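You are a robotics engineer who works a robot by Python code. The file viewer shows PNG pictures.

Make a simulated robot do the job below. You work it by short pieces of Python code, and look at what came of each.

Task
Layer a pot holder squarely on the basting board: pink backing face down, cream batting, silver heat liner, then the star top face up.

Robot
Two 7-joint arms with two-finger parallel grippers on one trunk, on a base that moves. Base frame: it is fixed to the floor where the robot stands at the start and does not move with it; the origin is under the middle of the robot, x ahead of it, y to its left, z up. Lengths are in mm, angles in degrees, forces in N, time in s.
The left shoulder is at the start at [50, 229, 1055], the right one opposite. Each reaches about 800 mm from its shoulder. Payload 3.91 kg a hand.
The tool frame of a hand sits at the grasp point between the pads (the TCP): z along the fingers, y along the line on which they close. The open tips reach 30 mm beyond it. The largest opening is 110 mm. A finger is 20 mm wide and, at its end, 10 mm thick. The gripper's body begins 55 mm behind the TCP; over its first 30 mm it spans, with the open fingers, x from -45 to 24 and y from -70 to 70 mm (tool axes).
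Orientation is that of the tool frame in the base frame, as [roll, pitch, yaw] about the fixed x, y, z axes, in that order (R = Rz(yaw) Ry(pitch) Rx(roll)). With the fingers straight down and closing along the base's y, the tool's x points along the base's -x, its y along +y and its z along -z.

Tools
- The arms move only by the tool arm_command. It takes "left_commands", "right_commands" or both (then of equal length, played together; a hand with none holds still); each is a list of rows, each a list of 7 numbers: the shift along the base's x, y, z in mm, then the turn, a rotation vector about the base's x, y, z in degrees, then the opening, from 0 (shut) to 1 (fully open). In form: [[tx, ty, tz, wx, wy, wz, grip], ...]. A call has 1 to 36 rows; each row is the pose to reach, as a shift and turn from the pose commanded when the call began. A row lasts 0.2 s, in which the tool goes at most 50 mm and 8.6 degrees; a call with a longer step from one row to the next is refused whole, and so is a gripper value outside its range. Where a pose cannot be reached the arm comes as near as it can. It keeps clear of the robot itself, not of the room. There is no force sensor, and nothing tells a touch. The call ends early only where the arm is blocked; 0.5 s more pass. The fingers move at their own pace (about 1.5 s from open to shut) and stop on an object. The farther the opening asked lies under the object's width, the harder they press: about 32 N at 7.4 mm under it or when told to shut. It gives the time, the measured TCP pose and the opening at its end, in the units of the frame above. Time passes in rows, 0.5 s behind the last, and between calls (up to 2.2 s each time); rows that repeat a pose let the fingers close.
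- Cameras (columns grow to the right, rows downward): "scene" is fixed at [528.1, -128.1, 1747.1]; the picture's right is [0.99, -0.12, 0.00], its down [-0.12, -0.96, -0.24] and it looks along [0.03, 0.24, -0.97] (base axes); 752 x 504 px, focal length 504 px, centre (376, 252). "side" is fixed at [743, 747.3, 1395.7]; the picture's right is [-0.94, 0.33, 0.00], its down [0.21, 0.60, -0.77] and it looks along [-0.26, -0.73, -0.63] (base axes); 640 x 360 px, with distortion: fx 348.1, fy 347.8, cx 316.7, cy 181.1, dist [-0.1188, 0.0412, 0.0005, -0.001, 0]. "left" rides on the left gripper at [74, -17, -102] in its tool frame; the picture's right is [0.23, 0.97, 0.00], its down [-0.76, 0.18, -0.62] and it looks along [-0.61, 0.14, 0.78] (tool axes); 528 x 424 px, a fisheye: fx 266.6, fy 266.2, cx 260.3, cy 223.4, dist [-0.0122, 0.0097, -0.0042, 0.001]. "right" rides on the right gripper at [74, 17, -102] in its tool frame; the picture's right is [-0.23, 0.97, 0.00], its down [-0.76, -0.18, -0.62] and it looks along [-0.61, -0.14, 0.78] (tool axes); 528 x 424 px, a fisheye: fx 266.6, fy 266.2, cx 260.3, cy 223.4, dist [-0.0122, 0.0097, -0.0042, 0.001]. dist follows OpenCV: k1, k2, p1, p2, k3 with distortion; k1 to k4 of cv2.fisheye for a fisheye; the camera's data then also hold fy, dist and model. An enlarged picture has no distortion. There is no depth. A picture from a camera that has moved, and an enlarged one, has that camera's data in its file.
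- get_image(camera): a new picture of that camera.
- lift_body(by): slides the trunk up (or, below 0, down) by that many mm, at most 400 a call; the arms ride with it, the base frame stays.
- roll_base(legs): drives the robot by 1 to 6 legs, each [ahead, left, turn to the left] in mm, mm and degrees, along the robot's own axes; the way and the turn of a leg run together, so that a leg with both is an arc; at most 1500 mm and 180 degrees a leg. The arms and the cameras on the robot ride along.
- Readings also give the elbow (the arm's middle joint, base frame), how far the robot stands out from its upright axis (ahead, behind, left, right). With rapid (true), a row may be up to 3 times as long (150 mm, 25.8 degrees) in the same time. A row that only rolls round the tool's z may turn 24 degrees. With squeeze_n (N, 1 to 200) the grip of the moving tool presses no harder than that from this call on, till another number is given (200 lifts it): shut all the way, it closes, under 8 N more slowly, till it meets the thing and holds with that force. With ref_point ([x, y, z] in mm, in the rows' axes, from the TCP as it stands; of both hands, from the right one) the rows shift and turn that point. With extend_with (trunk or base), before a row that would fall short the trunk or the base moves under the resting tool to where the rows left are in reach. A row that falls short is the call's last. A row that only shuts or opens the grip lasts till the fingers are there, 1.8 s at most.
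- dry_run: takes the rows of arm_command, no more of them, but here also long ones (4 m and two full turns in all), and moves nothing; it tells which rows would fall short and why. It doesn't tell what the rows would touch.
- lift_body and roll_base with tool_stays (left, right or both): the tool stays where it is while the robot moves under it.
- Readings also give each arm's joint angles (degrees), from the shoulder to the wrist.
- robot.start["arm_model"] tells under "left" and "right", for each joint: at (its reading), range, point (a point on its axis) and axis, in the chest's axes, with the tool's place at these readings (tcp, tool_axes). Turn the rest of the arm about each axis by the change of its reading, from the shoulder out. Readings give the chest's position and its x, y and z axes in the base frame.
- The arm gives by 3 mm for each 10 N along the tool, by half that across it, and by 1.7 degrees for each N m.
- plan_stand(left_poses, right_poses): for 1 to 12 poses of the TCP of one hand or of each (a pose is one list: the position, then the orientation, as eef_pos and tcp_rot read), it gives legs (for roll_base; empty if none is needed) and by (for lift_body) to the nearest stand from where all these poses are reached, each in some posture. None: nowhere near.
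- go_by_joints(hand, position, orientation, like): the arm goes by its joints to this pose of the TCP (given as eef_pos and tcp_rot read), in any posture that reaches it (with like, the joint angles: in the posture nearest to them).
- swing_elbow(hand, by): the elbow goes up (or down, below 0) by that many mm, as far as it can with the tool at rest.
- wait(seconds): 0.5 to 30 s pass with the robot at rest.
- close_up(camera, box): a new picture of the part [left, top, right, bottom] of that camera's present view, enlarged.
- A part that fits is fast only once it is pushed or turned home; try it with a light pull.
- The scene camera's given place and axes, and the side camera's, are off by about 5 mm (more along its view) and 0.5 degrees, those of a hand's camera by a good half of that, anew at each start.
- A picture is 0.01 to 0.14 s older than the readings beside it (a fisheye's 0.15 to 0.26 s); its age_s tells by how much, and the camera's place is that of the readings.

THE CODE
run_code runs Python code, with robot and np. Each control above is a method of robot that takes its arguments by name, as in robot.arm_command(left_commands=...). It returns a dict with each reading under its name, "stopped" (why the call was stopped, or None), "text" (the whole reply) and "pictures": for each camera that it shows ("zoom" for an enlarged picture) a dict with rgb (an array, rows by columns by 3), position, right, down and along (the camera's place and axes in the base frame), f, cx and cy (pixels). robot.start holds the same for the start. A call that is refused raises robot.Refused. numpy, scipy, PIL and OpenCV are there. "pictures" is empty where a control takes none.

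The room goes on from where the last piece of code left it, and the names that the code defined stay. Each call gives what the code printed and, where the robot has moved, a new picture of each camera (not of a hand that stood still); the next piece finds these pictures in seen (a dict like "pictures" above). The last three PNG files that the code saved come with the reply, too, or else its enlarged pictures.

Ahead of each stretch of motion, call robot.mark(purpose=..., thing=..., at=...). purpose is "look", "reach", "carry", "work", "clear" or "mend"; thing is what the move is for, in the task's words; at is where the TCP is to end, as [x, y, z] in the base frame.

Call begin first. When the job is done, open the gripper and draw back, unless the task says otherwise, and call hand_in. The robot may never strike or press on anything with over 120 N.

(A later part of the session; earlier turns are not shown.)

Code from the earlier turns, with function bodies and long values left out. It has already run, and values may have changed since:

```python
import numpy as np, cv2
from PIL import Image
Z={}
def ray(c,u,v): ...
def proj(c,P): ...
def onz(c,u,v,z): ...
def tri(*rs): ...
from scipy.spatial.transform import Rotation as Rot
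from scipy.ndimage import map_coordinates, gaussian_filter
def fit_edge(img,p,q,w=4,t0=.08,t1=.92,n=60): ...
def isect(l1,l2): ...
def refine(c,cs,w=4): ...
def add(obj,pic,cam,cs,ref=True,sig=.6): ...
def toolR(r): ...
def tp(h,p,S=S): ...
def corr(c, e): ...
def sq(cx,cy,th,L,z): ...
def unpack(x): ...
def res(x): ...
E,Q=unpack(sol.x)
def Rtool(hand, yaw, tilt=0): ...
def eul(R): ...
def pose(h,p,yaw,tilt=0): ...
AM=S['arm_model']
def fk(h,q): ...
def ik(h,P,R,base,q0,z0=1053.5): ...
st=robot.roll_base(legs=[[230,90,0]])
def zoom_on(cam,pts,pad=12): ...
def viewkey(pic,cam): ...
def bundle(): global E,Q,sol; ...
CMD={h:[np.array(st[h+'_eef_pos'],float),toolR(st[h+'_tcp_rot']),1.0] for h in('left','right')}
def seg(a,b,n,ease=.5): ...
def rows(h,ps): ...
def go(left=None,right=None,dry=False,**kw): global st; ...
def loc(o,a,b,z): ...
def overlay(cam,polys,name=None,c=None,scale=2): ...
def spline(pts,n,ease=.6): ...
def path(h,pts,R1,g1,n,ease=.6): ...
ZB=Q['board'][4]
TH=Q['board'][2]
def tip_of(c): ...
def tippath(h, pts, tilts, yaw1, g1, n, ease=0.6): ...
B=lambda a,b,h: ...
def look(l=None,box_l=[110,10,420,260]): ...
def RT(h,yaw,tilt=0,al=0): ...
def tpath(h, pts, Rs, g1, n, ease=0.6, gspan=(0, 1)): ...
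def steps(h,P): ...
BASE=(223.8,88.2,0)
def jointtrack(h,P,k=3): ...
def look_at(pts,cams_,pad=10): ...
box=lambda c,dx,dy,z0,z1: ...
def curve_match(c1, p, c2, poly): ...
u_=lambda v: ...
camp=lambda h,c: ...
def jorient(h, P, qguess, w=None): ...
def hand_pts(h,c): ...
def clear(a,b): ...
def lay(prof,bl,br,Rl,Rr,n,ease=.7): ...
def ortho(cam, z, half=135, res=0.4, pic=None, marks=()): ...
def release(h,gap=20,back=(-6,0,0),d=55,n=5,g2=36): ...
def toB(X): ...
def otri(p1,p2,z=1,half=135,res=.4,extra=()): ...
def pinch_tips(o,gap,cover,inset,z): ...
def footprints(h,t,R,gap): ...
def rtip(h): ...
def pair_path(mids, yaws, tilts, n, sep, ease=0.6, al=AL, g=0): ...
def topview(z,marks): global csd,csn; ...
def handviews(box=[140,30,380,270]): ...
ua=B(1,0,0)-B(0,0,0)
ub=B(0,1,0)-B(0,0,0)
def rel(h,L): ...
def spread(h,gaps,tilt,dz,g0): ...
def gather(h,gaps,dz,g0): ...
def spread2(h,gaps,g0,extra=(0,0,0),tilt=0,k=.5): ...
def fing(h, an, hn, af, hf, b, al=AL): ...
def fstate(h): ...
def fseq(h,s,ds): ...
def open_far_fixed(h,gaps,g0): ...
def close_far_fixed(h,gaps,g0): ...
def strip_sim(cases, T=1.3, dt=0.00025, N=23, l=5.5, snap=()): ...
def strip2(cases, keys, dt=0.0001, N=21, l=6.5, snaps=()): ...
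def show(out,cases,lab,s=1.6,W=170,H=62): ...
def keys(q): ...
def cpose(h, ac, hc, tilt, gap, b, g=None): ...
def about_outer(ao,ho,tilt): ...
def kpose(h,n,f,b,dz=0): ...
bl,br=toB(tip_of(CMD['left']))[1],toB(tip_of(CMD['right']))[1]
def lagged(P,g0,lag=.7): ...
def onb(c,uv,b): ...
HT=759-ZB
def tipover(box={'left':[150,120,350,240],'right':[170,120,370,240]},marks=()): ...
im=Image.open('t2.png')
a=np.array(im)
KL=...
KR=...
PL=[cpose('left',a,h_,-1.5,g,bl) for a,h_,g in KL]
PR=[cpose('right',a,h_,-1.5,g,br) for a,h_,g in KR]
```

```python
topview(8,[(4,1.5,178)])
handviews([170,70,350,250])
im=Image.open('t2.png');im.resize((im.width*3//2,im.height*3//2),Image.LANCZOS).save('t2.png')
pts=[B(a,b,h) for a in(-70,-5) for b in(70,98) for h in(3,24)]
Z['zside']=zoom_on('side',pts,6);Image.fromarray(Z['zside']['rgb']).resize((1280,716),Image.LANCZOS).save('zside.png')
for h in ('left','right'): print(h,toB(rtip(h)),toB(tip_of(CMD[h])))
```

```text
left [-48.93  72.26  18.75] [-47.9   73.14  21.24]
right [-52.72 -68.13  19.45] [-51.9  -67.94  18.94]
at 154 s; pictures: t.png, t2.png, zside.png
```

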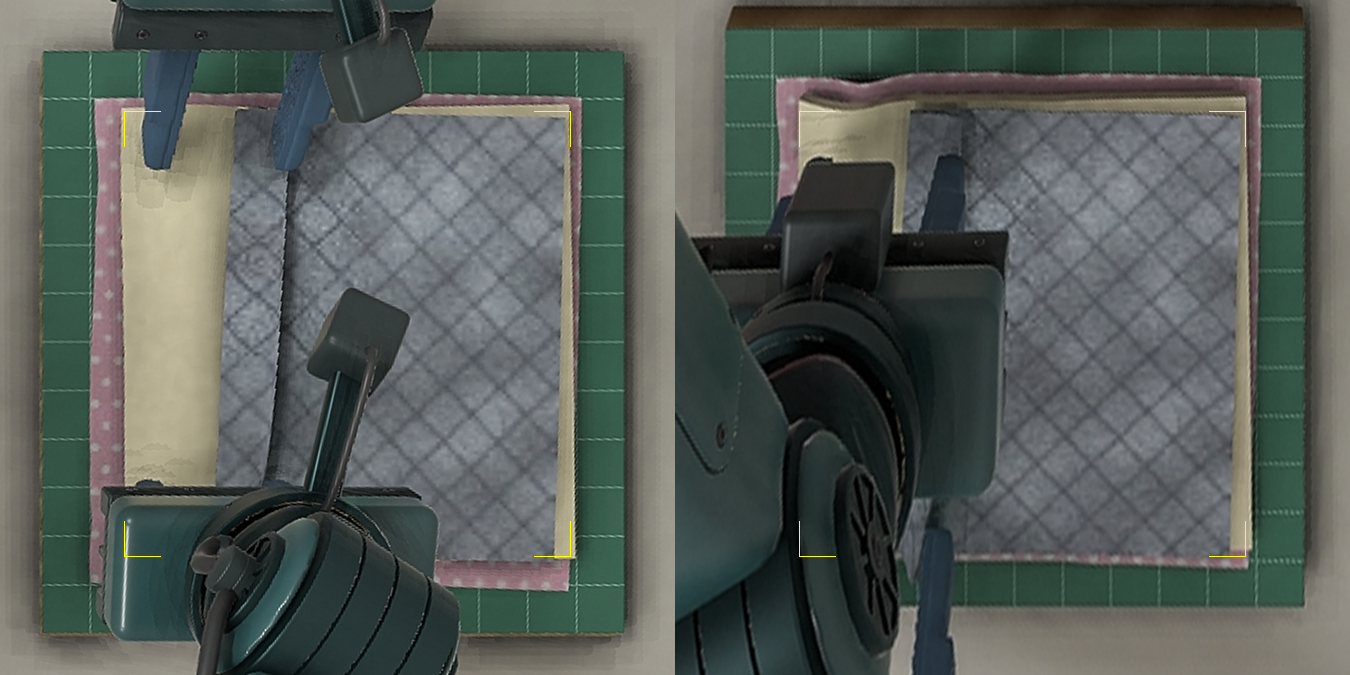

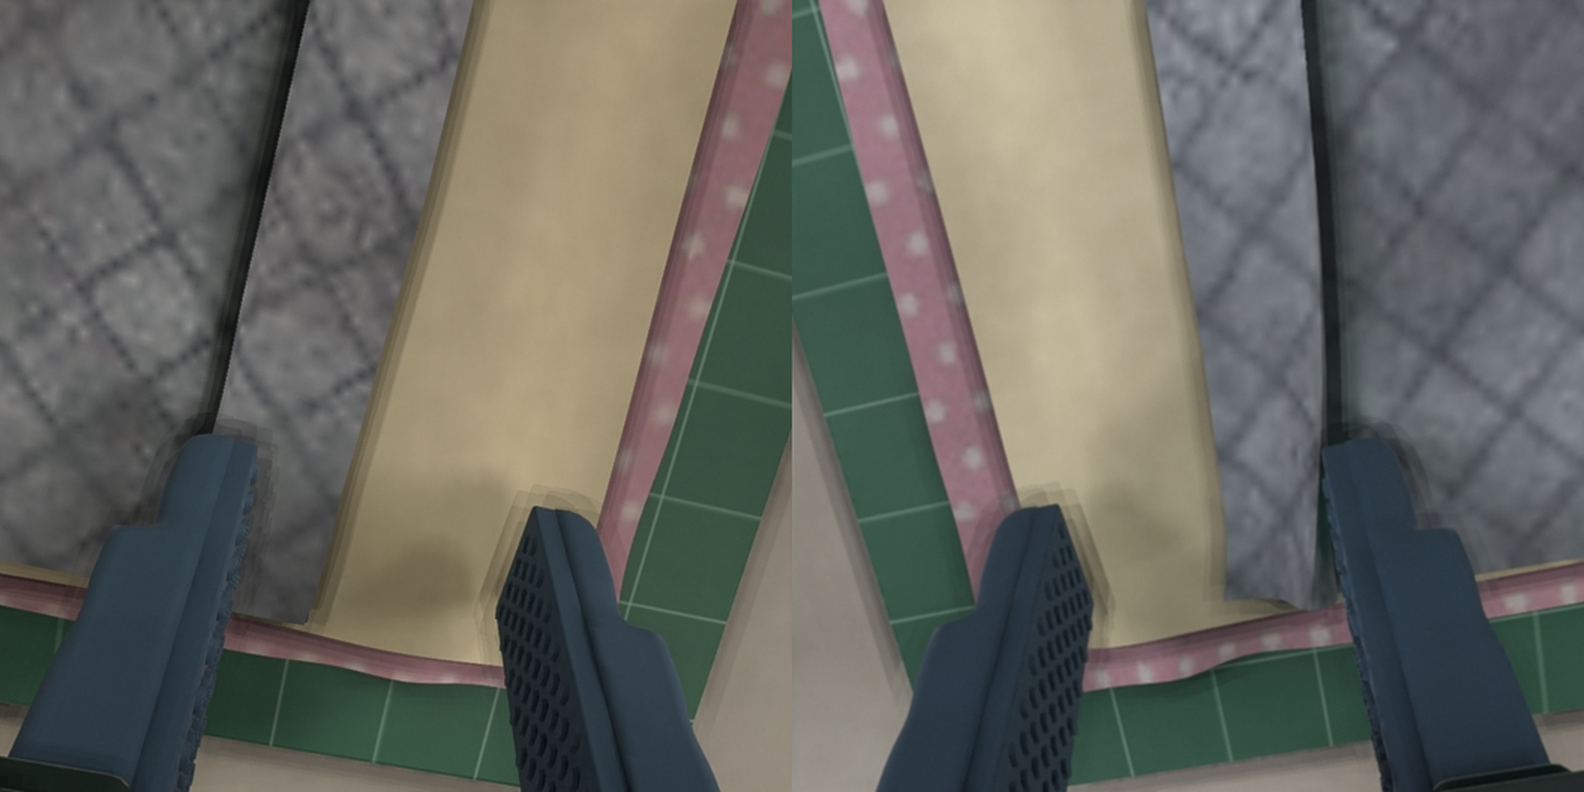

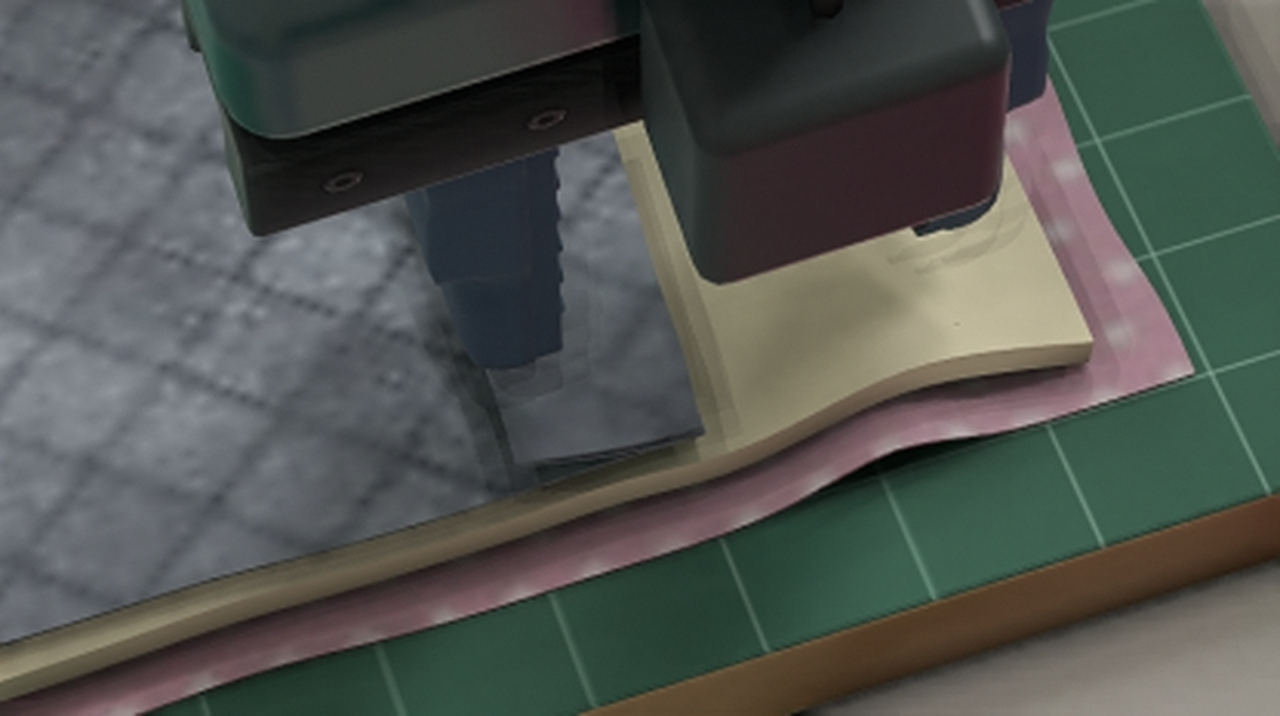

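```python
def track(h,poses,base,z0,q):
    q=np.array(q,float);worst=0;qs=[]
    for p,R in poses:
        q,e=ik(h,p,R,base,q,z0);worst=max(worst,e);qs.append(q)
    return np.array(qs),worst
def lin(h,sg,keys,al,n=4,sp=75):
    out=[]
    for k0,k1 in zip(keys,keys[1:]):
        for t in np.arange(1,n+1)/n:
            a,b,h_,T=np.array(k0)*(1-t)+np.array(k1)*t;R=RT(h,TH,T,al);out.append((B(a,b+sg*sp,h_)-30*R[:,2],R))
    return out
rg=np.array(AM['left']['range'])
for bx in(-20,40):
  for z0 in(980,1057):
    for T in(45,60):
      for al in(20,32):
        o=[]
        for h,sg in(('left',1),('right',-1)):
            qs,w=track(h,lin(h,sg,[(-135,0,0,10),(-135,0,0,10),(-275,0,10,T),(-262,0,HT,T),(-150,0,190,T),(88,0,175,T),(-72,0,14,38)],al,3),(bx,75,0),z0,st[h+'_joint angles'])
            o+=[np.round(qs[8]).astype(int),round(w,1),np.round(np.minimum(qs-rg[:,0],rg[:,1]-qs).min())]
        print(bx,z0,T,al,*o)
```

```text
-20 980 45 20 [  76   51  -92  132 -150   64   -1] 115.1 2.0 [  89   43 -105  126 -147   55    3] 41.0 6.0
-20 980 45 32 [  65   58  -81  130 -145   46  -14] 106.7 2.0 [  77   51  -94  124 -142   40  -13] 82.5 2.0
-20 980 60 20 [  21   39  -36  134 -162   68  -43] 33.1 2.0 [  29   35  -46  129 -162   65  -42] 91.4 2.0
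-20 980 60 32 [  20   47  -42  132 -162   49  -37] 0.1 2.0 [  42   49  -64  127 -162   44  -28] 82.6 2.0
-20 1057 45 20 [  41   47  -68  125 -162   63  -17] 9.0 2.0 [  74   41 -104  120 -161   53    4] 84.0 2.0
-20 1057 45 32 [  49   55  -78  123 -158   40  -14] 96.7 2.0 [  61   49  -89  117 -154   36  -15] 72.7 2.0
-20 1057 60 20 [ -13  -21    2  125 -162   57 -119] 26.9 2.0 [ -10  -21   -3  121 -162   58 -121] 24.8 2.0
-20 1057 60 32 [   1   33  -29  123 -162   41  -60] 0.0 2.0 [  16   38  -45  118 -162   37  -51] 72.7 2.0
40 980 45 20 [  76   52  -95  142 -155   71    5] 22.1 2.0 [  90   43 -108  138 -153   63   12] 0.0 3.0
40 980 45 32 [  67   63  -89  141 -155   50   -3] 15.8 2.0 [  77   54  -97  136 -152   46   -3] 0.1 4.0
40 980 60 20 [ 122    9 -145  142 -162   77   65] 47.6 2.0 [ -14  -16   -7  140 -162   71 -111] 39.5 2.0
40 980 60 32 [  -3   34  -23  142 -162   56  -57] 27.0 2.0 [  12   39  -39  138 -162   54  -49] 3.3 2.0
40 1057 45 20 [  31   49  -60  135 -162   69  -20] 21.1 2.0 [  43   44  -73  131 -162   66  -17] 12.3 2.0
40 1057 45 32 [  23   55  -56  134 -162   48  -23] 0.0 2.0 [  49   52  -82  129 -162   44  -14] 0.0 2.0
40 1057 60 20 [ -27  -21   -3  134 -162   54 -120] 35.6 2.0 [ -23  -21   -7  130 -162   56 -122] 33.8 2.0
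40 1057 60 32 [ -16   24  -19  133 -161   43  -74] 0.1 2.0 [  -5   29  -30  129 -161   43  -69] 0.1 2.0
at 154 s; pictures: none, as the robot has not moved
```

```python
cl_,cr_,cs_=corr(Z['zleft'],E['left']),corr(Z['zright'],E['right']),corr(Z['zside'],E['side'])
for uv in[(218,425),(245,300),(280,130)]: print('LA',toB(onz(cl_,uv[0]/1.5,uv[1]/1.5,ZB+10.5)))
for uv in[(307,622),(340,500),(385,330)]: print('LF',toB(onz(cl_,uv[0]/1.5,uv[1]/1.5,ZB+8)))
for hh in(14,20):
  for uv in[(1316,595),(1322,450),(1318,300),(1305,50)]: print('RA',toB(onz(cr_,(uv[0]-792)/1.5,uv[1]/1.5,ZB+hh)))
for uv in[(1227,598),(1222,480),(1195,300)]: print('RF',toB(onz(cr_,(uv[0]-792)/1.5,uv[1]/1.5,ZB+7.5)))
for uv in[(512,462),(703,433),(520,487),(400,523),(200,582),(700,447)]: print(uv,onb(cs_,uv,89.8))
pts=[B(a,b,h) for a in(-70,-15) for b in(-60,-98) for h in(3,24)]
z=zoom_on('side',pts,6);Image.fromarray(z['rgb']).resize((1280,716),Image.LANCZOS).save('zside.png')
z=zoom_on('right',pts,2);Image.fromarray(z['rgb']).resize((900,900),Image.LANCZOS).save('zright.png')
```

```text
LA [-20.79  61.79  10.5 ]
LA [-21.75  43.06  10.5 ]
LA [-22.72  19.67  10.5 ]
LF [-40.38  90.78   8.  ]
LF [-41.74  69.58   8.  ]
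LF [-43.34  42.5    8.  ]
RA [-35.88 -82.43  14.  ]
RA [-31.02 -59.54  14.  ]
RA [-27.94 -37.74  14.  ]
RA [-24.25  -5.38  14.  ]
RA [-35.71 -80.89  20.  ]
RA [-31.03 -58.86  20.  ]
RA [-28.07 -37.88  20.  ]
RA [-24.52  -6.74  20.  ]
RF [-51.19 -81.81   7.5 ]
RF [-48.01 -61.81   7.5 ]
RF [-46.6  -33.48   7.5 ]
(512, 462) [-19.06  89.8   11.72]
(703, 433) [-40.62  89.8    7.01]
(520, 487) [-19.52  89.8    7.34]
(400, 523) [-5.87 89.8   7.46]
(200, 582) [16.56 89.8   7.82]
(700, 447) [-40.08  89.8    4.9 ]
at 154 s; pictures: zside.png, zright.png
```

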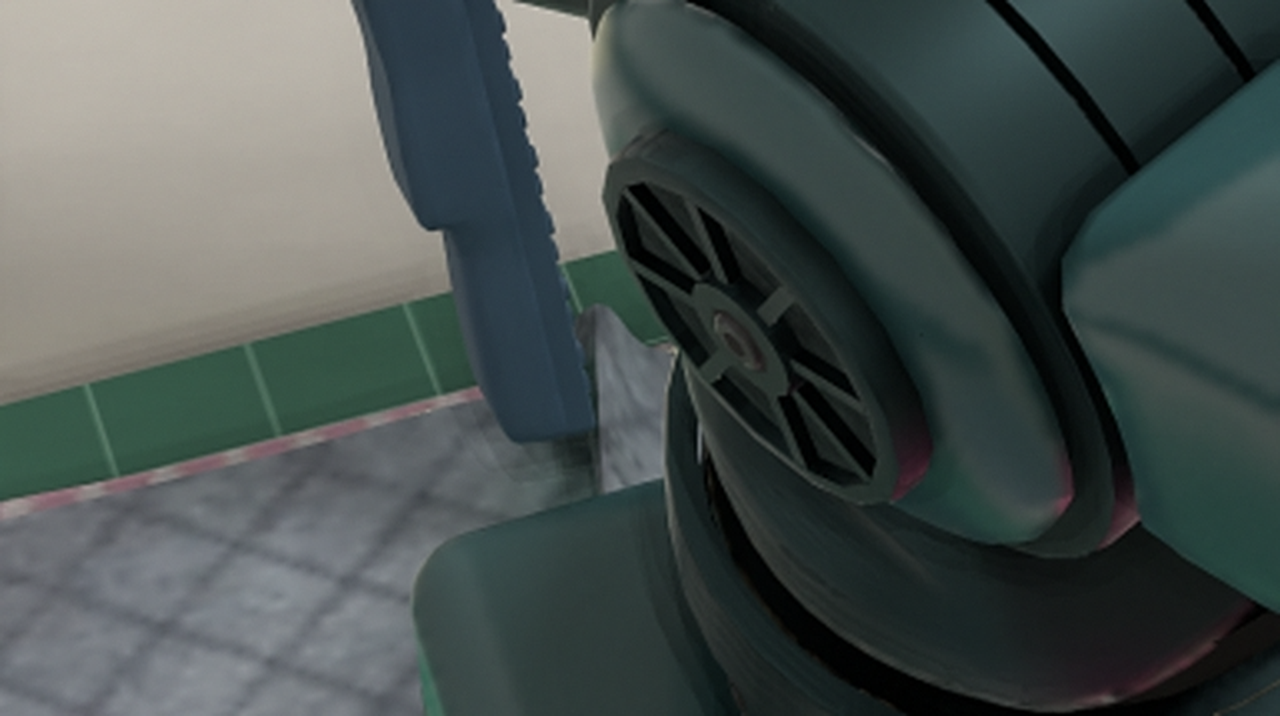

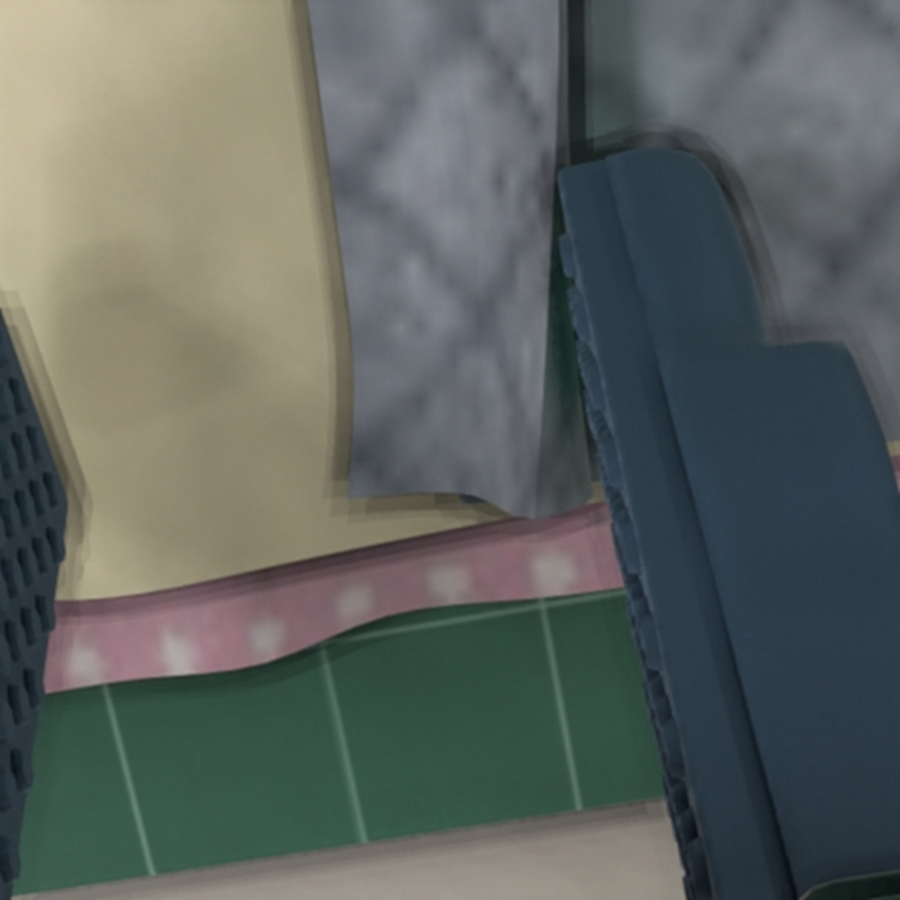

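```python
robot.mark(purpose='mend',thing='silver heat liner',at=[float(v) for v in B(-40,2,48)])
KL=[(-20,16.5,40),(-12.5,13.5,40),(-11.5,10,40),(-14,9.6,40),(-17.5,9.8,40),(-20.3,12.3,40),(-23,15,40),(-26,16.8,40),(-29.5,17.5,40),(-32,17.3,40)]
KR=[(-32,14.5,36),(-32,14,30),(-32,13.3,24),(-32.5,12.8,18),(-33,12.5,12),(-33.5,12.5,7),(-34,12.5,3),(-34.5,12.5,1)]
PL=[cpose('left',a,h_,-1.5,g,bl) for a,h_,g in KL];PR=[cpose('right',a,h_,-1.5,g,br) for a,h_,g in KR];PR[-1][2]=0
PR=lagged(PR,40/110)
print(min(clear(a,b) for a,b in zip(PL,PR)))
go(PL,PR)
handviews([170,70,350,250])
im=Image.open('t2.png');im.resize((im.width*3//2,im.height*3//2),Image.LANCZOS).save('t2.png')
pts=[B(a,b,h) for a in(-70,-5) for b in(70,98) for h in(3,24)]
Z['zside']=zoom_on('side',pts,6);Image.fromarray(Z['zside']['rgb']).resize((1280,716),Image.LANCZOS).save('zside.png')
for h in ('left','right'): print(h,toB(rtip(h)),toB(tip_of(CMD[h])))
```

```text
44.2035678861121
left cmd [659.83 194.75 820.65] read [658.8, 193.6, 820.0] rot err [-0.3  -0.11 -0.01] gap 39.9 q [85.7, 44.0, -94.6, 107.6, -85.7, 65.7, -24.8]
right cmd [686.64  34.48 815.34] read [686.7, 33.5, 814.9] rot err [-0.09 -0.1   0.12] gap 1.7 q [96.5, 30.6, -109.2, 96.1, -73.0, 57.4, -34.8]
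left [-52.96  71.91  20.65] [-51.9   73.14  21.24]
right [-34.89 -68.97  15.47] [-34.91 -67.94  15.93]
at 157 s; pictures: scene, right, left, side, t2.png, zside.png
```

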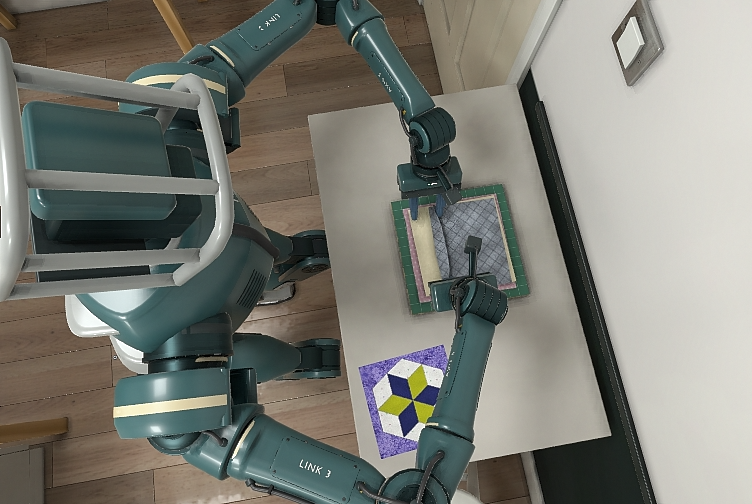

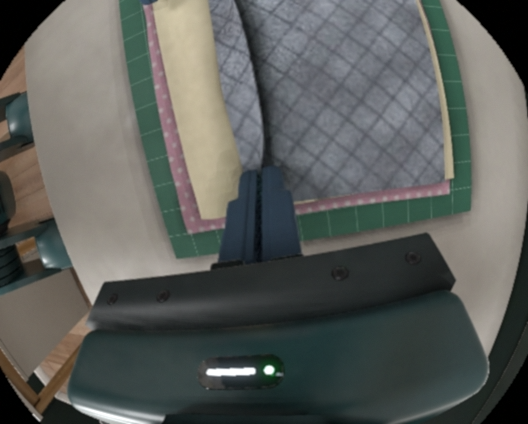

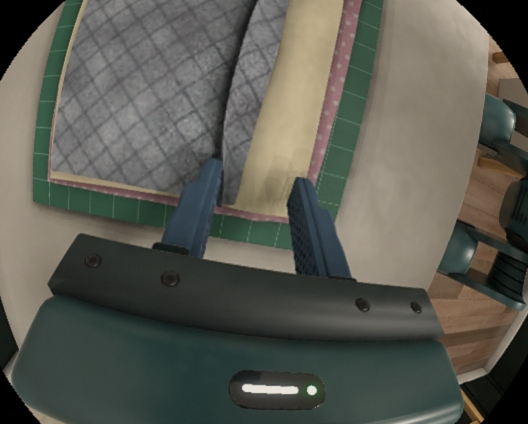

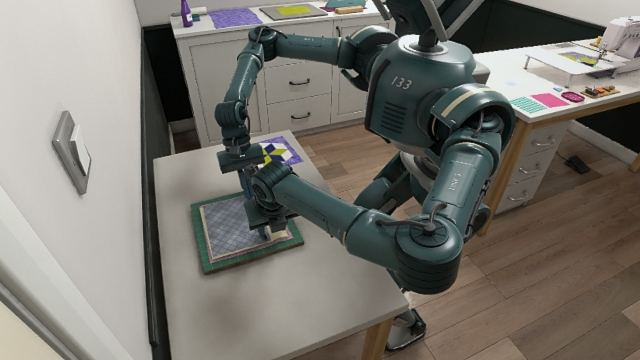

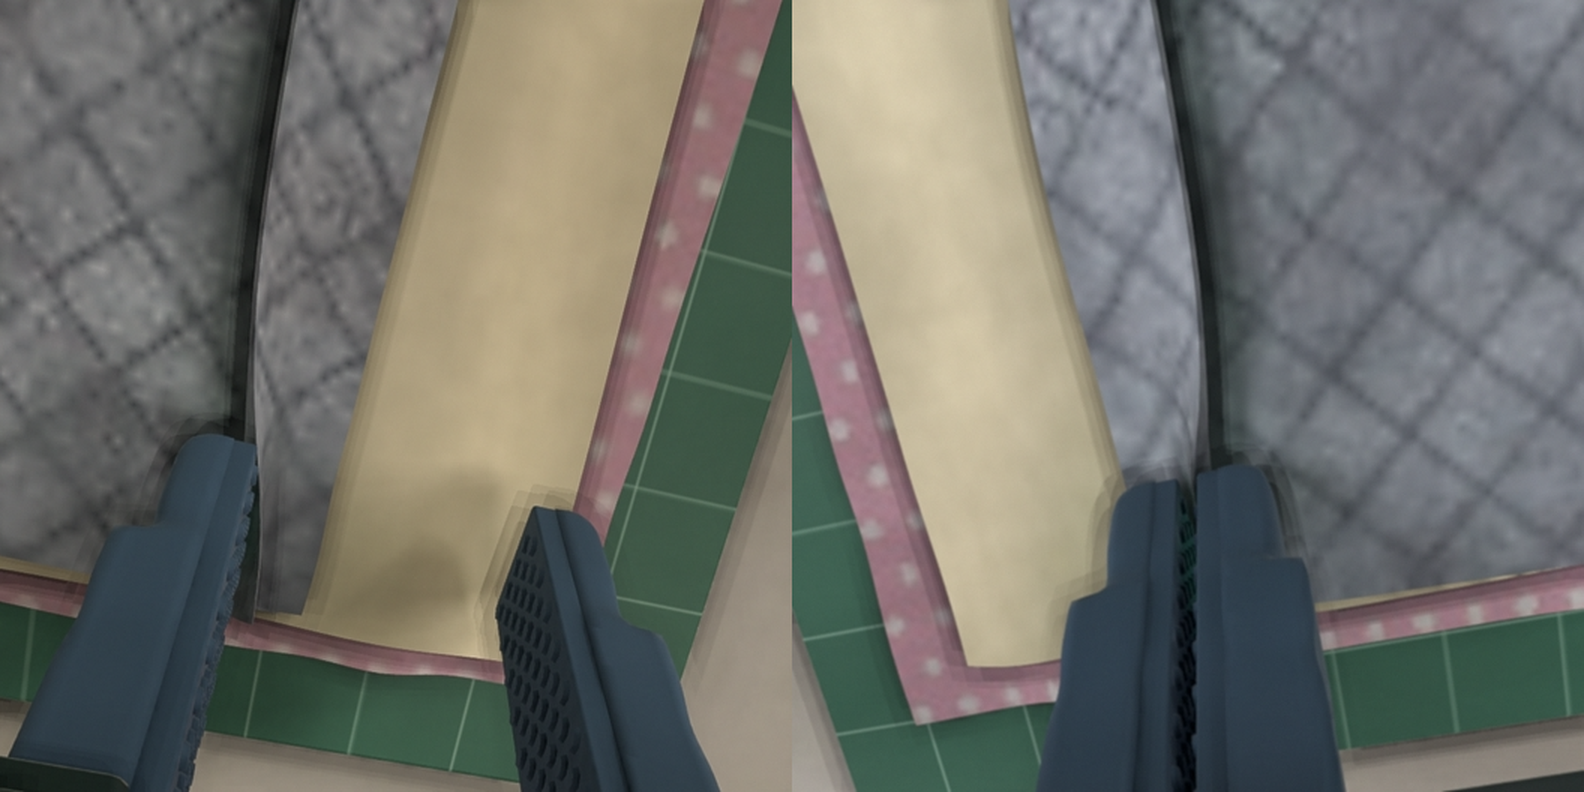

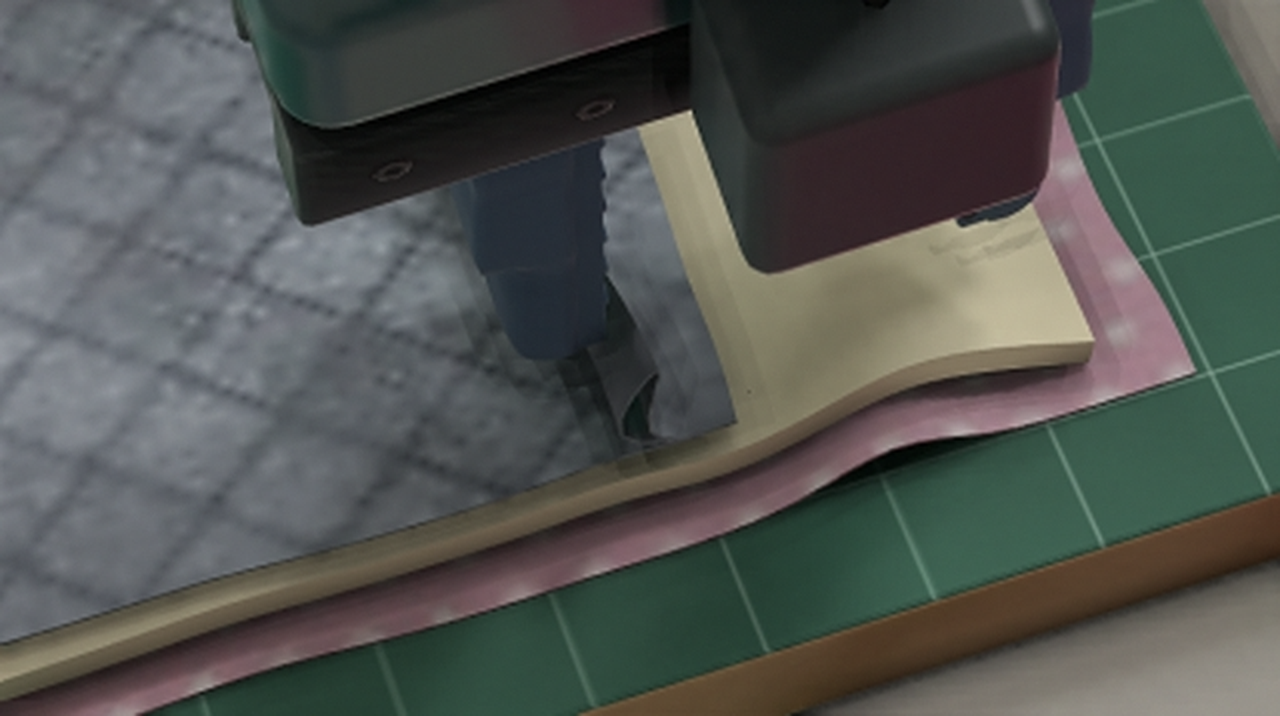

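```python
robot.mark(purpose='mend',thing='silver heat liner',at=[float(v) for v in B(55,2,205)])
KL=[(-32,15.5,34),(-32,14,27),(-32.3,13,20),(-32.7,12.5,13),(-33.2,12.5,7),(-34,12.5,3),(-34.5,12.5,1)]
PL=[cpose('left',a,h_,-1.5,g,bl) for a,h_,g in KL];PL[-1][2]=0
PL=lagged(PL,40/110);go(PL,None)
if st['left_finger_gap']>1.0:
    sep=bl-br;bm=(bl+br)/2
    PL,PR=pair_path([B(-36,bm,38),B(-18,bm,72),B(12,bm,112),B(42,bm,148),B(52,bm,178)],[TH]*5,[-1.5,0,4,8,12,12],15,sep,al=20)
    steps('left',PL);go(PL,PR)
    topview(6,[(0,0,200)])
    pts=[B(a,b,h) for a in(10,100) for b in(-95,95) for h in(5,190)]
    Z['zside']=zoom_on('side',pts,6);Image.fromarray(Z['zside']['rgb']).resize((1280,720),Image.LANCZOS).save('zside.png')
```

```text
left cmd [676.79 195.79 815.34] read [675.8, 195.0, 814.4] rot err [-0.21 -0.01 -0.04] gap 1.7 q [85.0, 42.4, -94.3, 103.3, -84.8, 65.9, -27.8]
left max step 15.8 1.5
left cmd [756.95 200.68 976.8 ] read [756.7, 200.0, 975.5] rot err [ 0.15  0.23 -0.15] gap 1.7 q [98.8, 37.4, -85.1, 91.1, -81.7, 77.1, -34.1]
right cmd [766.81  39.38 976.8 ] read [767.7, 38.0, 976.6] rot err [ 0.14  0.16 -0.27] gap 1.7 q [108.5, 27.0, -100.1, 83.1, -69.6, 67.6, -41.4]
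at 163 s; pictures: scene, right, left, side, t.png, zside.png
```

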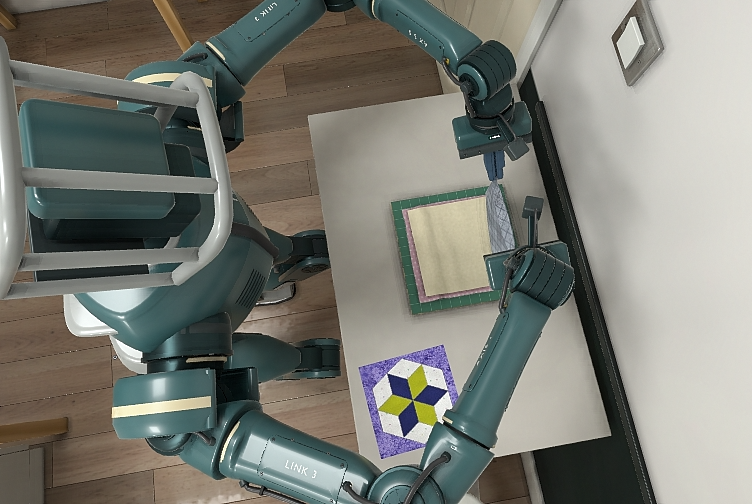

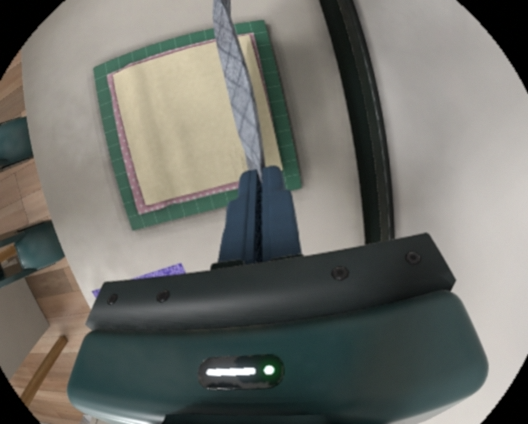

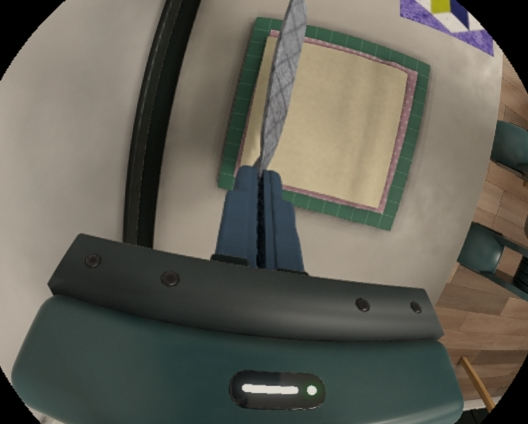

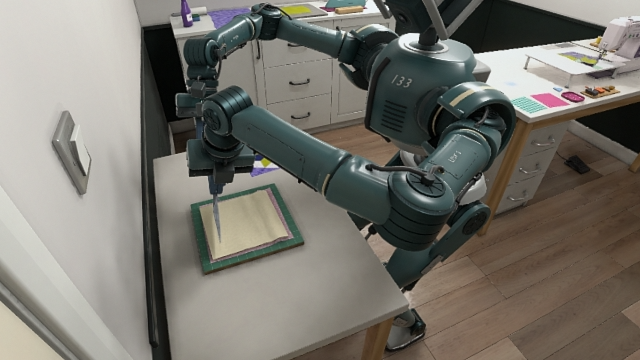

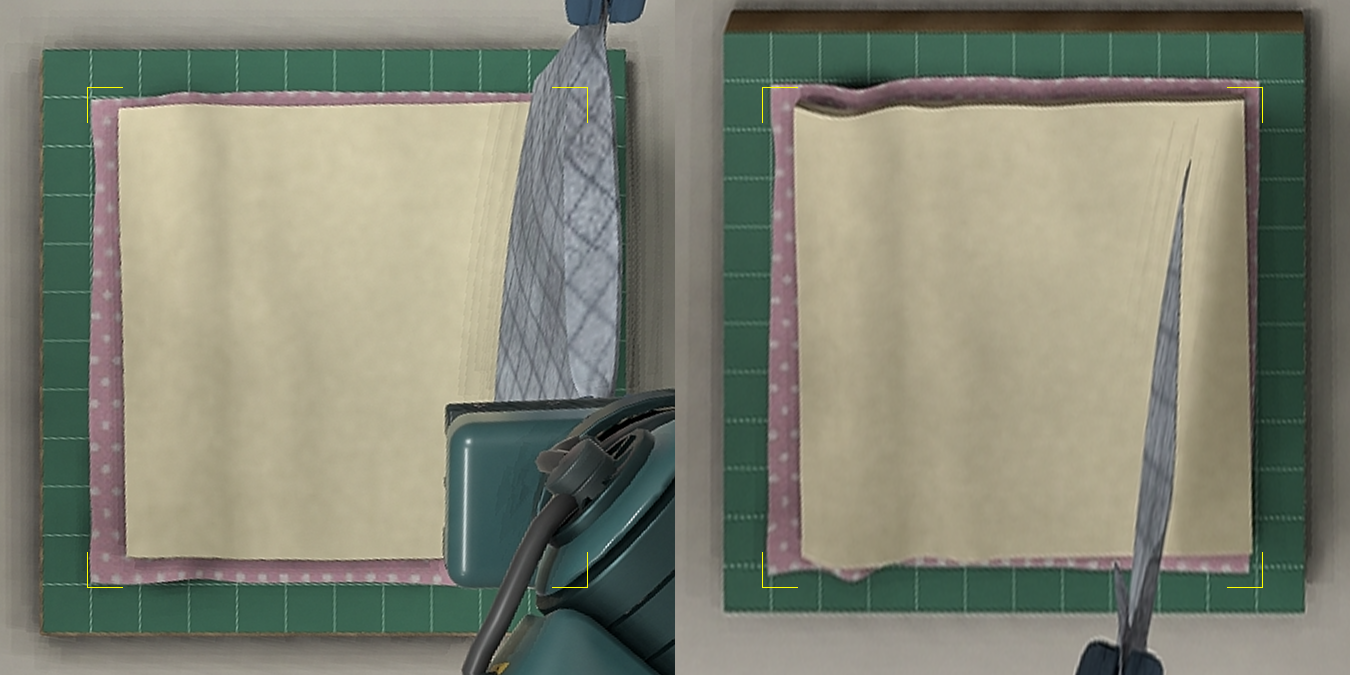

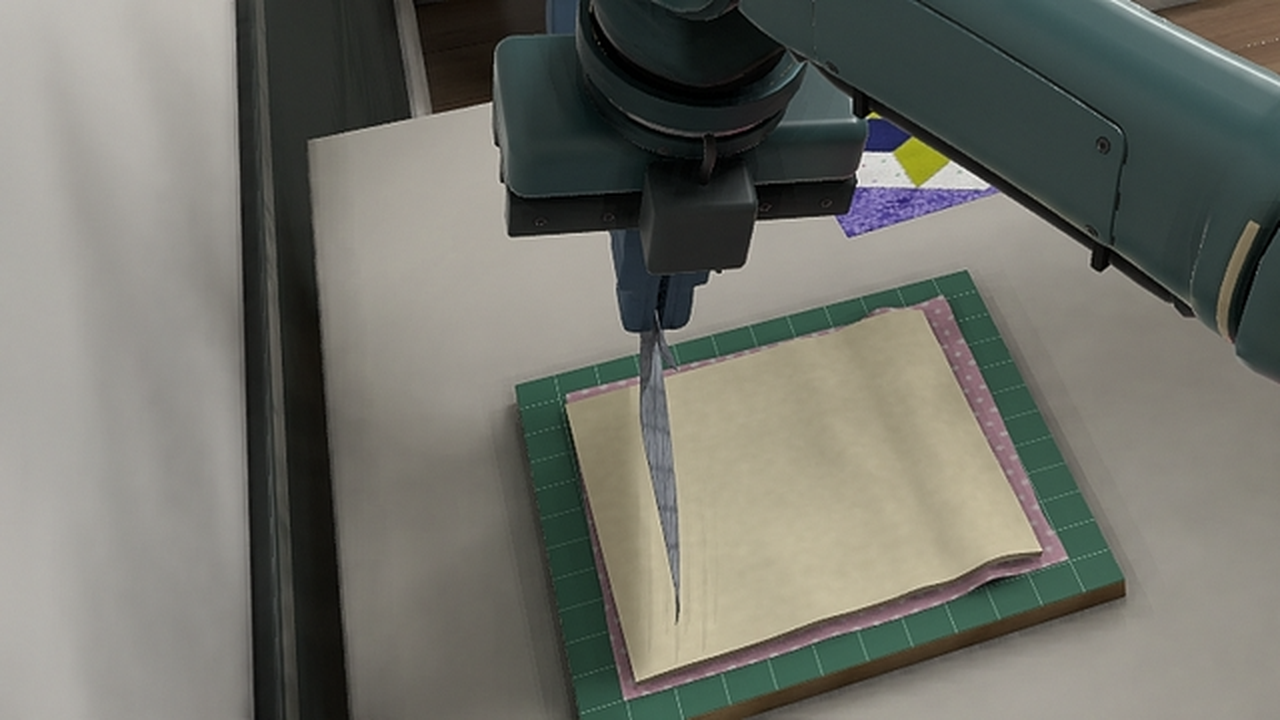

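```python
csn,csd=corr(seen['scene'],E['scene']),corr(seen['side'],E['side'])
print('sewing table corner',onz(csd,1055/2,245/2,750),'leg foot',onz(csd,962/2,468/2,0),onz(csn,372/2,105/2,0))
print('edge',onz(csd,945/2,118/2,750),'cabinet',onz(csd,600/2,272/2,0))
cs_=corr(Z['zside'],E['side'])
print(Z['zside']['rgb'].shape,onb(cs_,(679,622),90),onb(cs_,(678,370),90))
print(st['text'])
```

```text
sewing table corner [-425.33  -76.29  750.  ] leg foot [-525.84 -142.58    0.  ] [ -89.79 1214.78    0.  ]
edge [-694.83 -736.81  750.  ] cabinet [  114.5  -1429.74     0.  ]
(358, 640, 3) [70.35 90.   26.34] [ 47.59  90.   160.  ]
clock: 162.3
left_eef_pos: [756.7, 200.0, 975.5]
left_tcp_rot: [-167.5, -19.4, -90.9]
left_finger_gap: 1.7
left_joint angles: [98.8, 37.4, -85.1, 91.1, -81.7, 77.1, -34.1]
left_elbow: [530.5, 493.2, 1096.3]
right_eef_pos: [767.7, 38.0, 976.6]
right_tcp_rot: [167.4, -19.7, 97.5]
right_finger_gap: 1.7
right_joint angles: [108.5, 27.0, -100.1, 83.1, -69.6, 67.6, -41.4]
right_elbow: [547.1, -262.6, 1142.7]
left joints allow a turn about the tool's z of: [130.0, -210.0]
right joints allow a turn about the tool's z of: [240.0, -130.0]
trunk travel left (down, up): [-275.0, 228.0]
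robot x, y, heading: [224.6, 92.7, 0.0]
stands out: [591.0, 295.0, 466.0, 419.0]
chest position: [225.2, 90.0, 1055.5]
chest axes: [[1.0, 0.0, 0.0], [0.0, 1.0, 0.0], [0.0, 0.0, 1.0]]
at 163 s; pictures: none, as the robot has not moved
```

```python
def roll(legs):
    global st,BASE
    b0=np.array(st['robot x, y, heading']);c0=np.array(st['chest position'])
    st=robot.roll_base(legs=legs);b1=np.array(st['robot x, y, heading']);c1=np.array(st['chest position'])
    Rz=Rot.from_euler('z',b1[2]-b0[2],degrees=True).as_matrix()
    for h in('left','right'):
        p,R,g=CMD[h];CMD[h]=[np.r_[b1[:2],0]+Rz@(p-np.r_[b0[:2],0]),Rz@R,g];print(h,CMD[h][0],st[h+'_eef_pos'],st[h+'_finger_gap'])
    BASE=(c1[0],c1[1],b1[2]);print(b1,c1,st['stopped'])
robot.mark(purpose='mend',thing='silver heat liner',at=[572,120,976])
roll([[-190,0,0]])
for h in ('left','right'): print(h,toB(rtip(h)),toB(tip_of(CMD[h])))
```

```text
left [567.17 199.64 976.8 ] [568.5, 200.1, 976.4] 1.7
right [577.59  38.37 976.8 ] [578.5, 39.2, 976.9] 1.7
[35.2 89.8  0.2] [  36.5   89.7 1055.1] None
left [-136.1    84.08  177.6 ] [-137.45   83.69  178.  ]
right [-135.99  -56.6   178.11] [-136.96  -57.39  178.  ]
at 165 s; pictures: scene, right, left, side
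```

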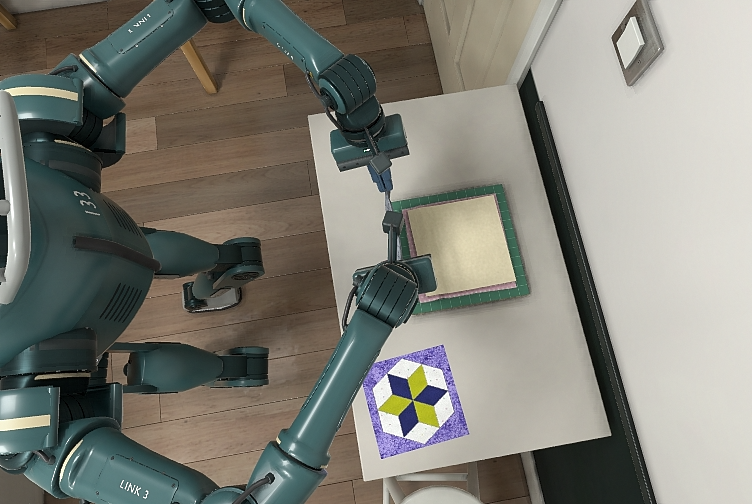

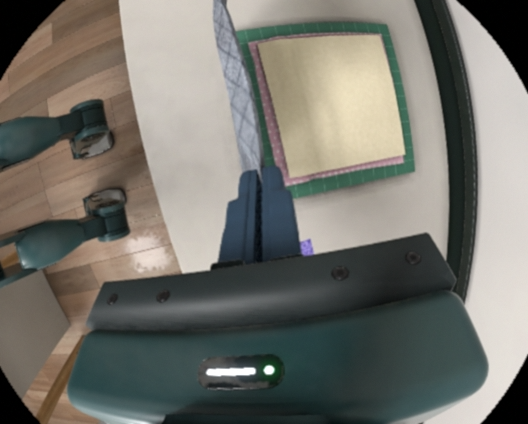

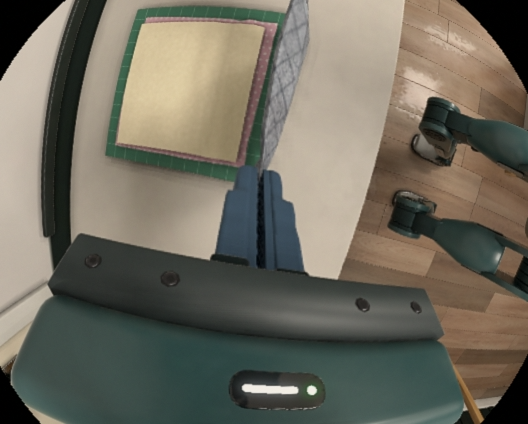

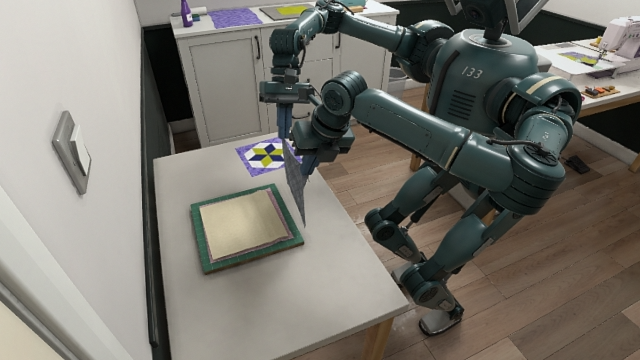

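```python
def edge_a(cam,bs,a0=-259,h=HT):
    pts=[B(a,b,h) for a in(a0-25,a0+25) for b in(min(bs),max(bs))]
    c=corr(zoom_on(cam,pts,4),E[cam]);g=c['rgb'].astype(float);out=[]
    for b in bs:
        aa=np.arange(a0-12,a0+12,.1);uv=np.array([proj(c,B(a,b,h)) for a in aa])-.5
        v=np.stack([map_coordinates(gaussian_filter(g[...,k],1),[uv[:,1],uv[:,0]],order=1) for k in range(3)],1)
        out.append(aa[np.argmax(np.linalg.norm(np.gradient(v,axis=0),axis=1))])
    return np.round(out,1)
for cam in('scene','side','left','right'): print(cam,edge_a(cam,[-70,-30,0,30,70]))
W=[(-215,5,182),(-268,0,164),(-277,0,134),(-263,0,113),(-240,0,103),(-215,0,84),(-190,0,59),(-168,0,34),(-150,0,18),(-135,0,10)]
PL,PR=pair_path([B(a,b,HT+h_) for a,b,h_ in W],[TH]*10,[12,12,10,8,6,4,2,0,0,0,0],30,sep,ease=.45,al=20)
steps('left',PL);jointtrack('left',PL,5);jointtrack('right',PR,5);go(PL,PR,dry=True)
```

```text
scene [-259.8 -259.7 -259.7 -259.6 -259.5]
side [-259.2 -259.2 -259.1 -259.2 -259.1]
left [-259.9 -259.6 -259.6 -259.5 -259.4]
right [-259.1 -259.2 -258.9 -259.  -258.7]
left max step 15.1 1.2
0 [560. 199. 976.] [ 99.  38. -85.  93. -82.  77. -32.] 0.0 [ 340.  494. 1095.]
5 [513. 191. 971.] [ 99.  42. -85. 105. -83.  76. -24.] 0.0 [ 327.  510. 1096.]
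10 [449. 180. 959.] [100.  45. -85. 119. -84.  75. -13.] 0.0 [ 316.  524. 1095.]
15 [447. 179. 899.] [ 93.  45. -89. 118. -88.  71. -14.] 0.0 [ 320.  523. 1067.]
20 [507. 183. 860.] [ 88.  39. -91. 101. -84.  70. -27.] 0.0 [ 339.  499. 1046.]
25 [548. 185. 816.] [ 84.  34. -92.  88. -83.  68. -36.] 0.0 [ 352.  477. 1024.]
29 [576. 187. 797.] [ 82.  31. -92.  79. -83.  67. -42.] 0.0 [ 361.  459. 1014.]
0 [571.  37. 976.] [ 109.   28. -100.   86.  -70.   67.  -40.] 0.0 [ 354. -270. 1143.]
5 [523.  29. 971.] [ 111.   34. -101.   99.  -72.   65.  -33.] 0.0 [ 337. -298. 1148.]
10 [459.  19. 959.] [ 114.   41. -102.  115.  -74.   63.  -23.] 0.0 [ 315. -327. 1149.]
15 [457.  18. 899.] [ 107.   40. -106.  114.  -77.   60.  -24.] 0.0 [ 327. -323. 1123.]
20 [517.  22. 860.] [ 100.   33. -106.   95.  -72.   62.  -37.] 0.0 [ 354. -291. 1094.]
25 [558.  24. 816.] [  93.   27. -106.   81.  -70.   61.  -46.] 0.0 [ 371. -264. 1064.]
29 [586.  26. 797.] [  90.   23. -105.   71.  -69.   62.  -51.] 0.0 [ 379. -243. 1048.]
every row is in reach
at 166 s; pictures: scene, side, 355_zoom.png, 356_zoom.png, 357_zoom.png
```

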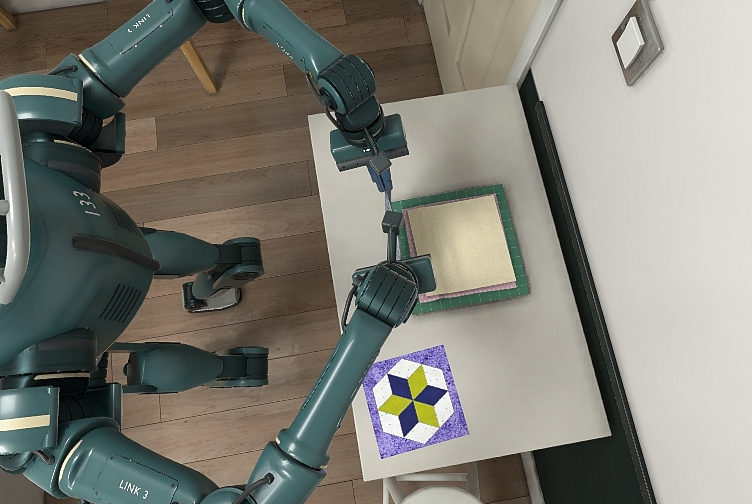

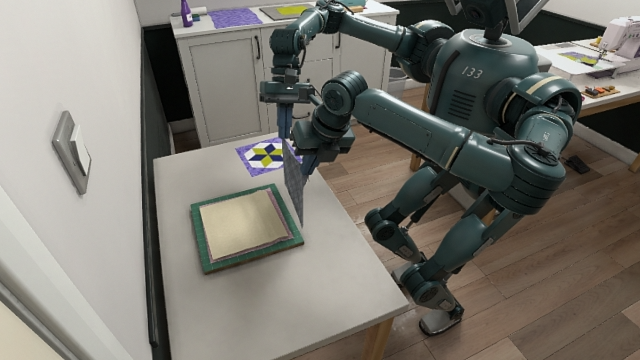

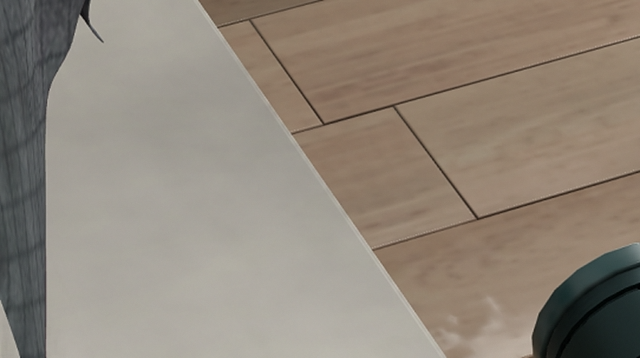

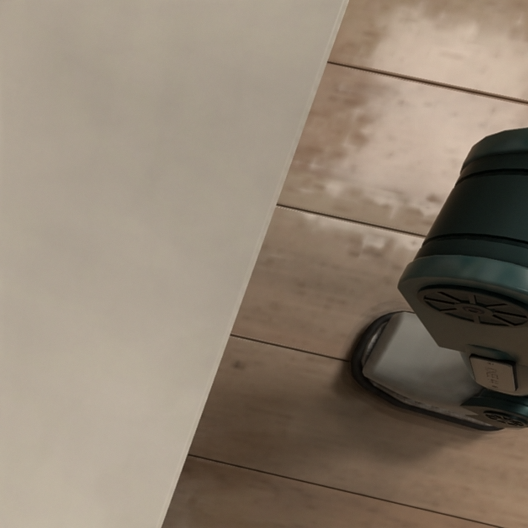

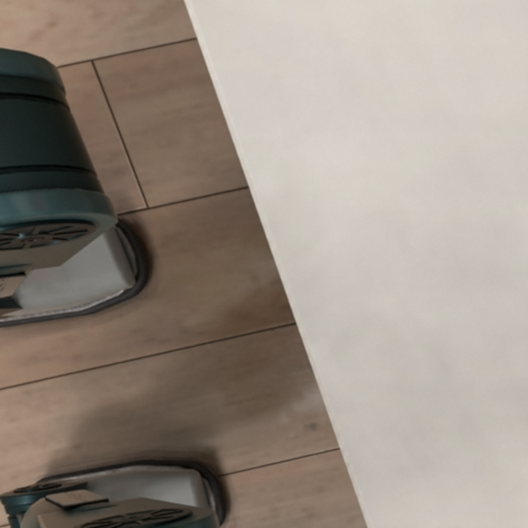

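```python
AE=-259.5
W=[(-215,5,183),(-270,0,167),(-281,0,137),(-265,0,113),(-240,0,103),(-215,0,84),(-190,0,59),(-168,0,34),(-150,0,18),(-136,0,10)]
PL,PR=pair_path([B(a,b,HT+h_) for a,b,h_ in W],[TH]*10,[12,12,8,4,2,2,2,0,0,0,0],30,sep,ease=.45,al=20)
robot.mark(purpose='mend',thing='silver heat liner',at=[float(v) for v in B(-136,0,HT+38)])
go(PL,PR)
def tabview(ac=-190,bc=0,z=HT+1,half=135,name='t.png',cams_=('scene','side')):
    ims=[]
    for cam in cams_:
        c=corr(zoom_on(cam,[B(ac+a,bc+b,z) for a in(-half,half) for b in(-half,half)],2),E[cam]);res=half*2/675
        g=(np.arange(675)+.5)*res-half;aa,bb=np.meshgrid(g+ac,-g+bc);X=B(0,0,z)+aa[...,None]*ua+bb[...,None]*ub-c['position'];w=X@c['along']
        im=cv2.remap(c['rgb'],(c['cx']+c['f']*(X@c['right'])/w-.5).astype(np.float32),(c['cy']+c['f']*(X@c['down'])/w-.5).astype(np.float32),cv2.INTER_CUBIC)
        ims.append(im)
    Image.fromarray(np.hstack(ims)).save(name)
tabview()
pts=[B(a,b,HT+h) for a in(-290,-120) for b in(60,100) for h in(-25,24)]
Z['zside']=zoom_on('side',pts,4);Image.fromarray(Z['zside']['rgb']).resize((1280,716),Image.LANCZOS).save('zside.png')
```

```text
left cmd [575.31 186.98 797.19] read [579.3, 188.1, 796.9] rot err [ 0.1   0.01 -0.4 ] gap 1.7 q [82.8, 30.8, -92.4, 78.4, -81.5, 67.6, -42.4]
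right cmd [585.16  25.68 797.19] read [587.8, 24.9, 797.7] rot err [ 0.   0.  -0.2] gap 1.7 q [90.3, 22.5, -105.0, 70.6, -68.6, 62.8, -51.6]
at 173 s; pictures: scene, right, left, side, t.png, zside.png
```

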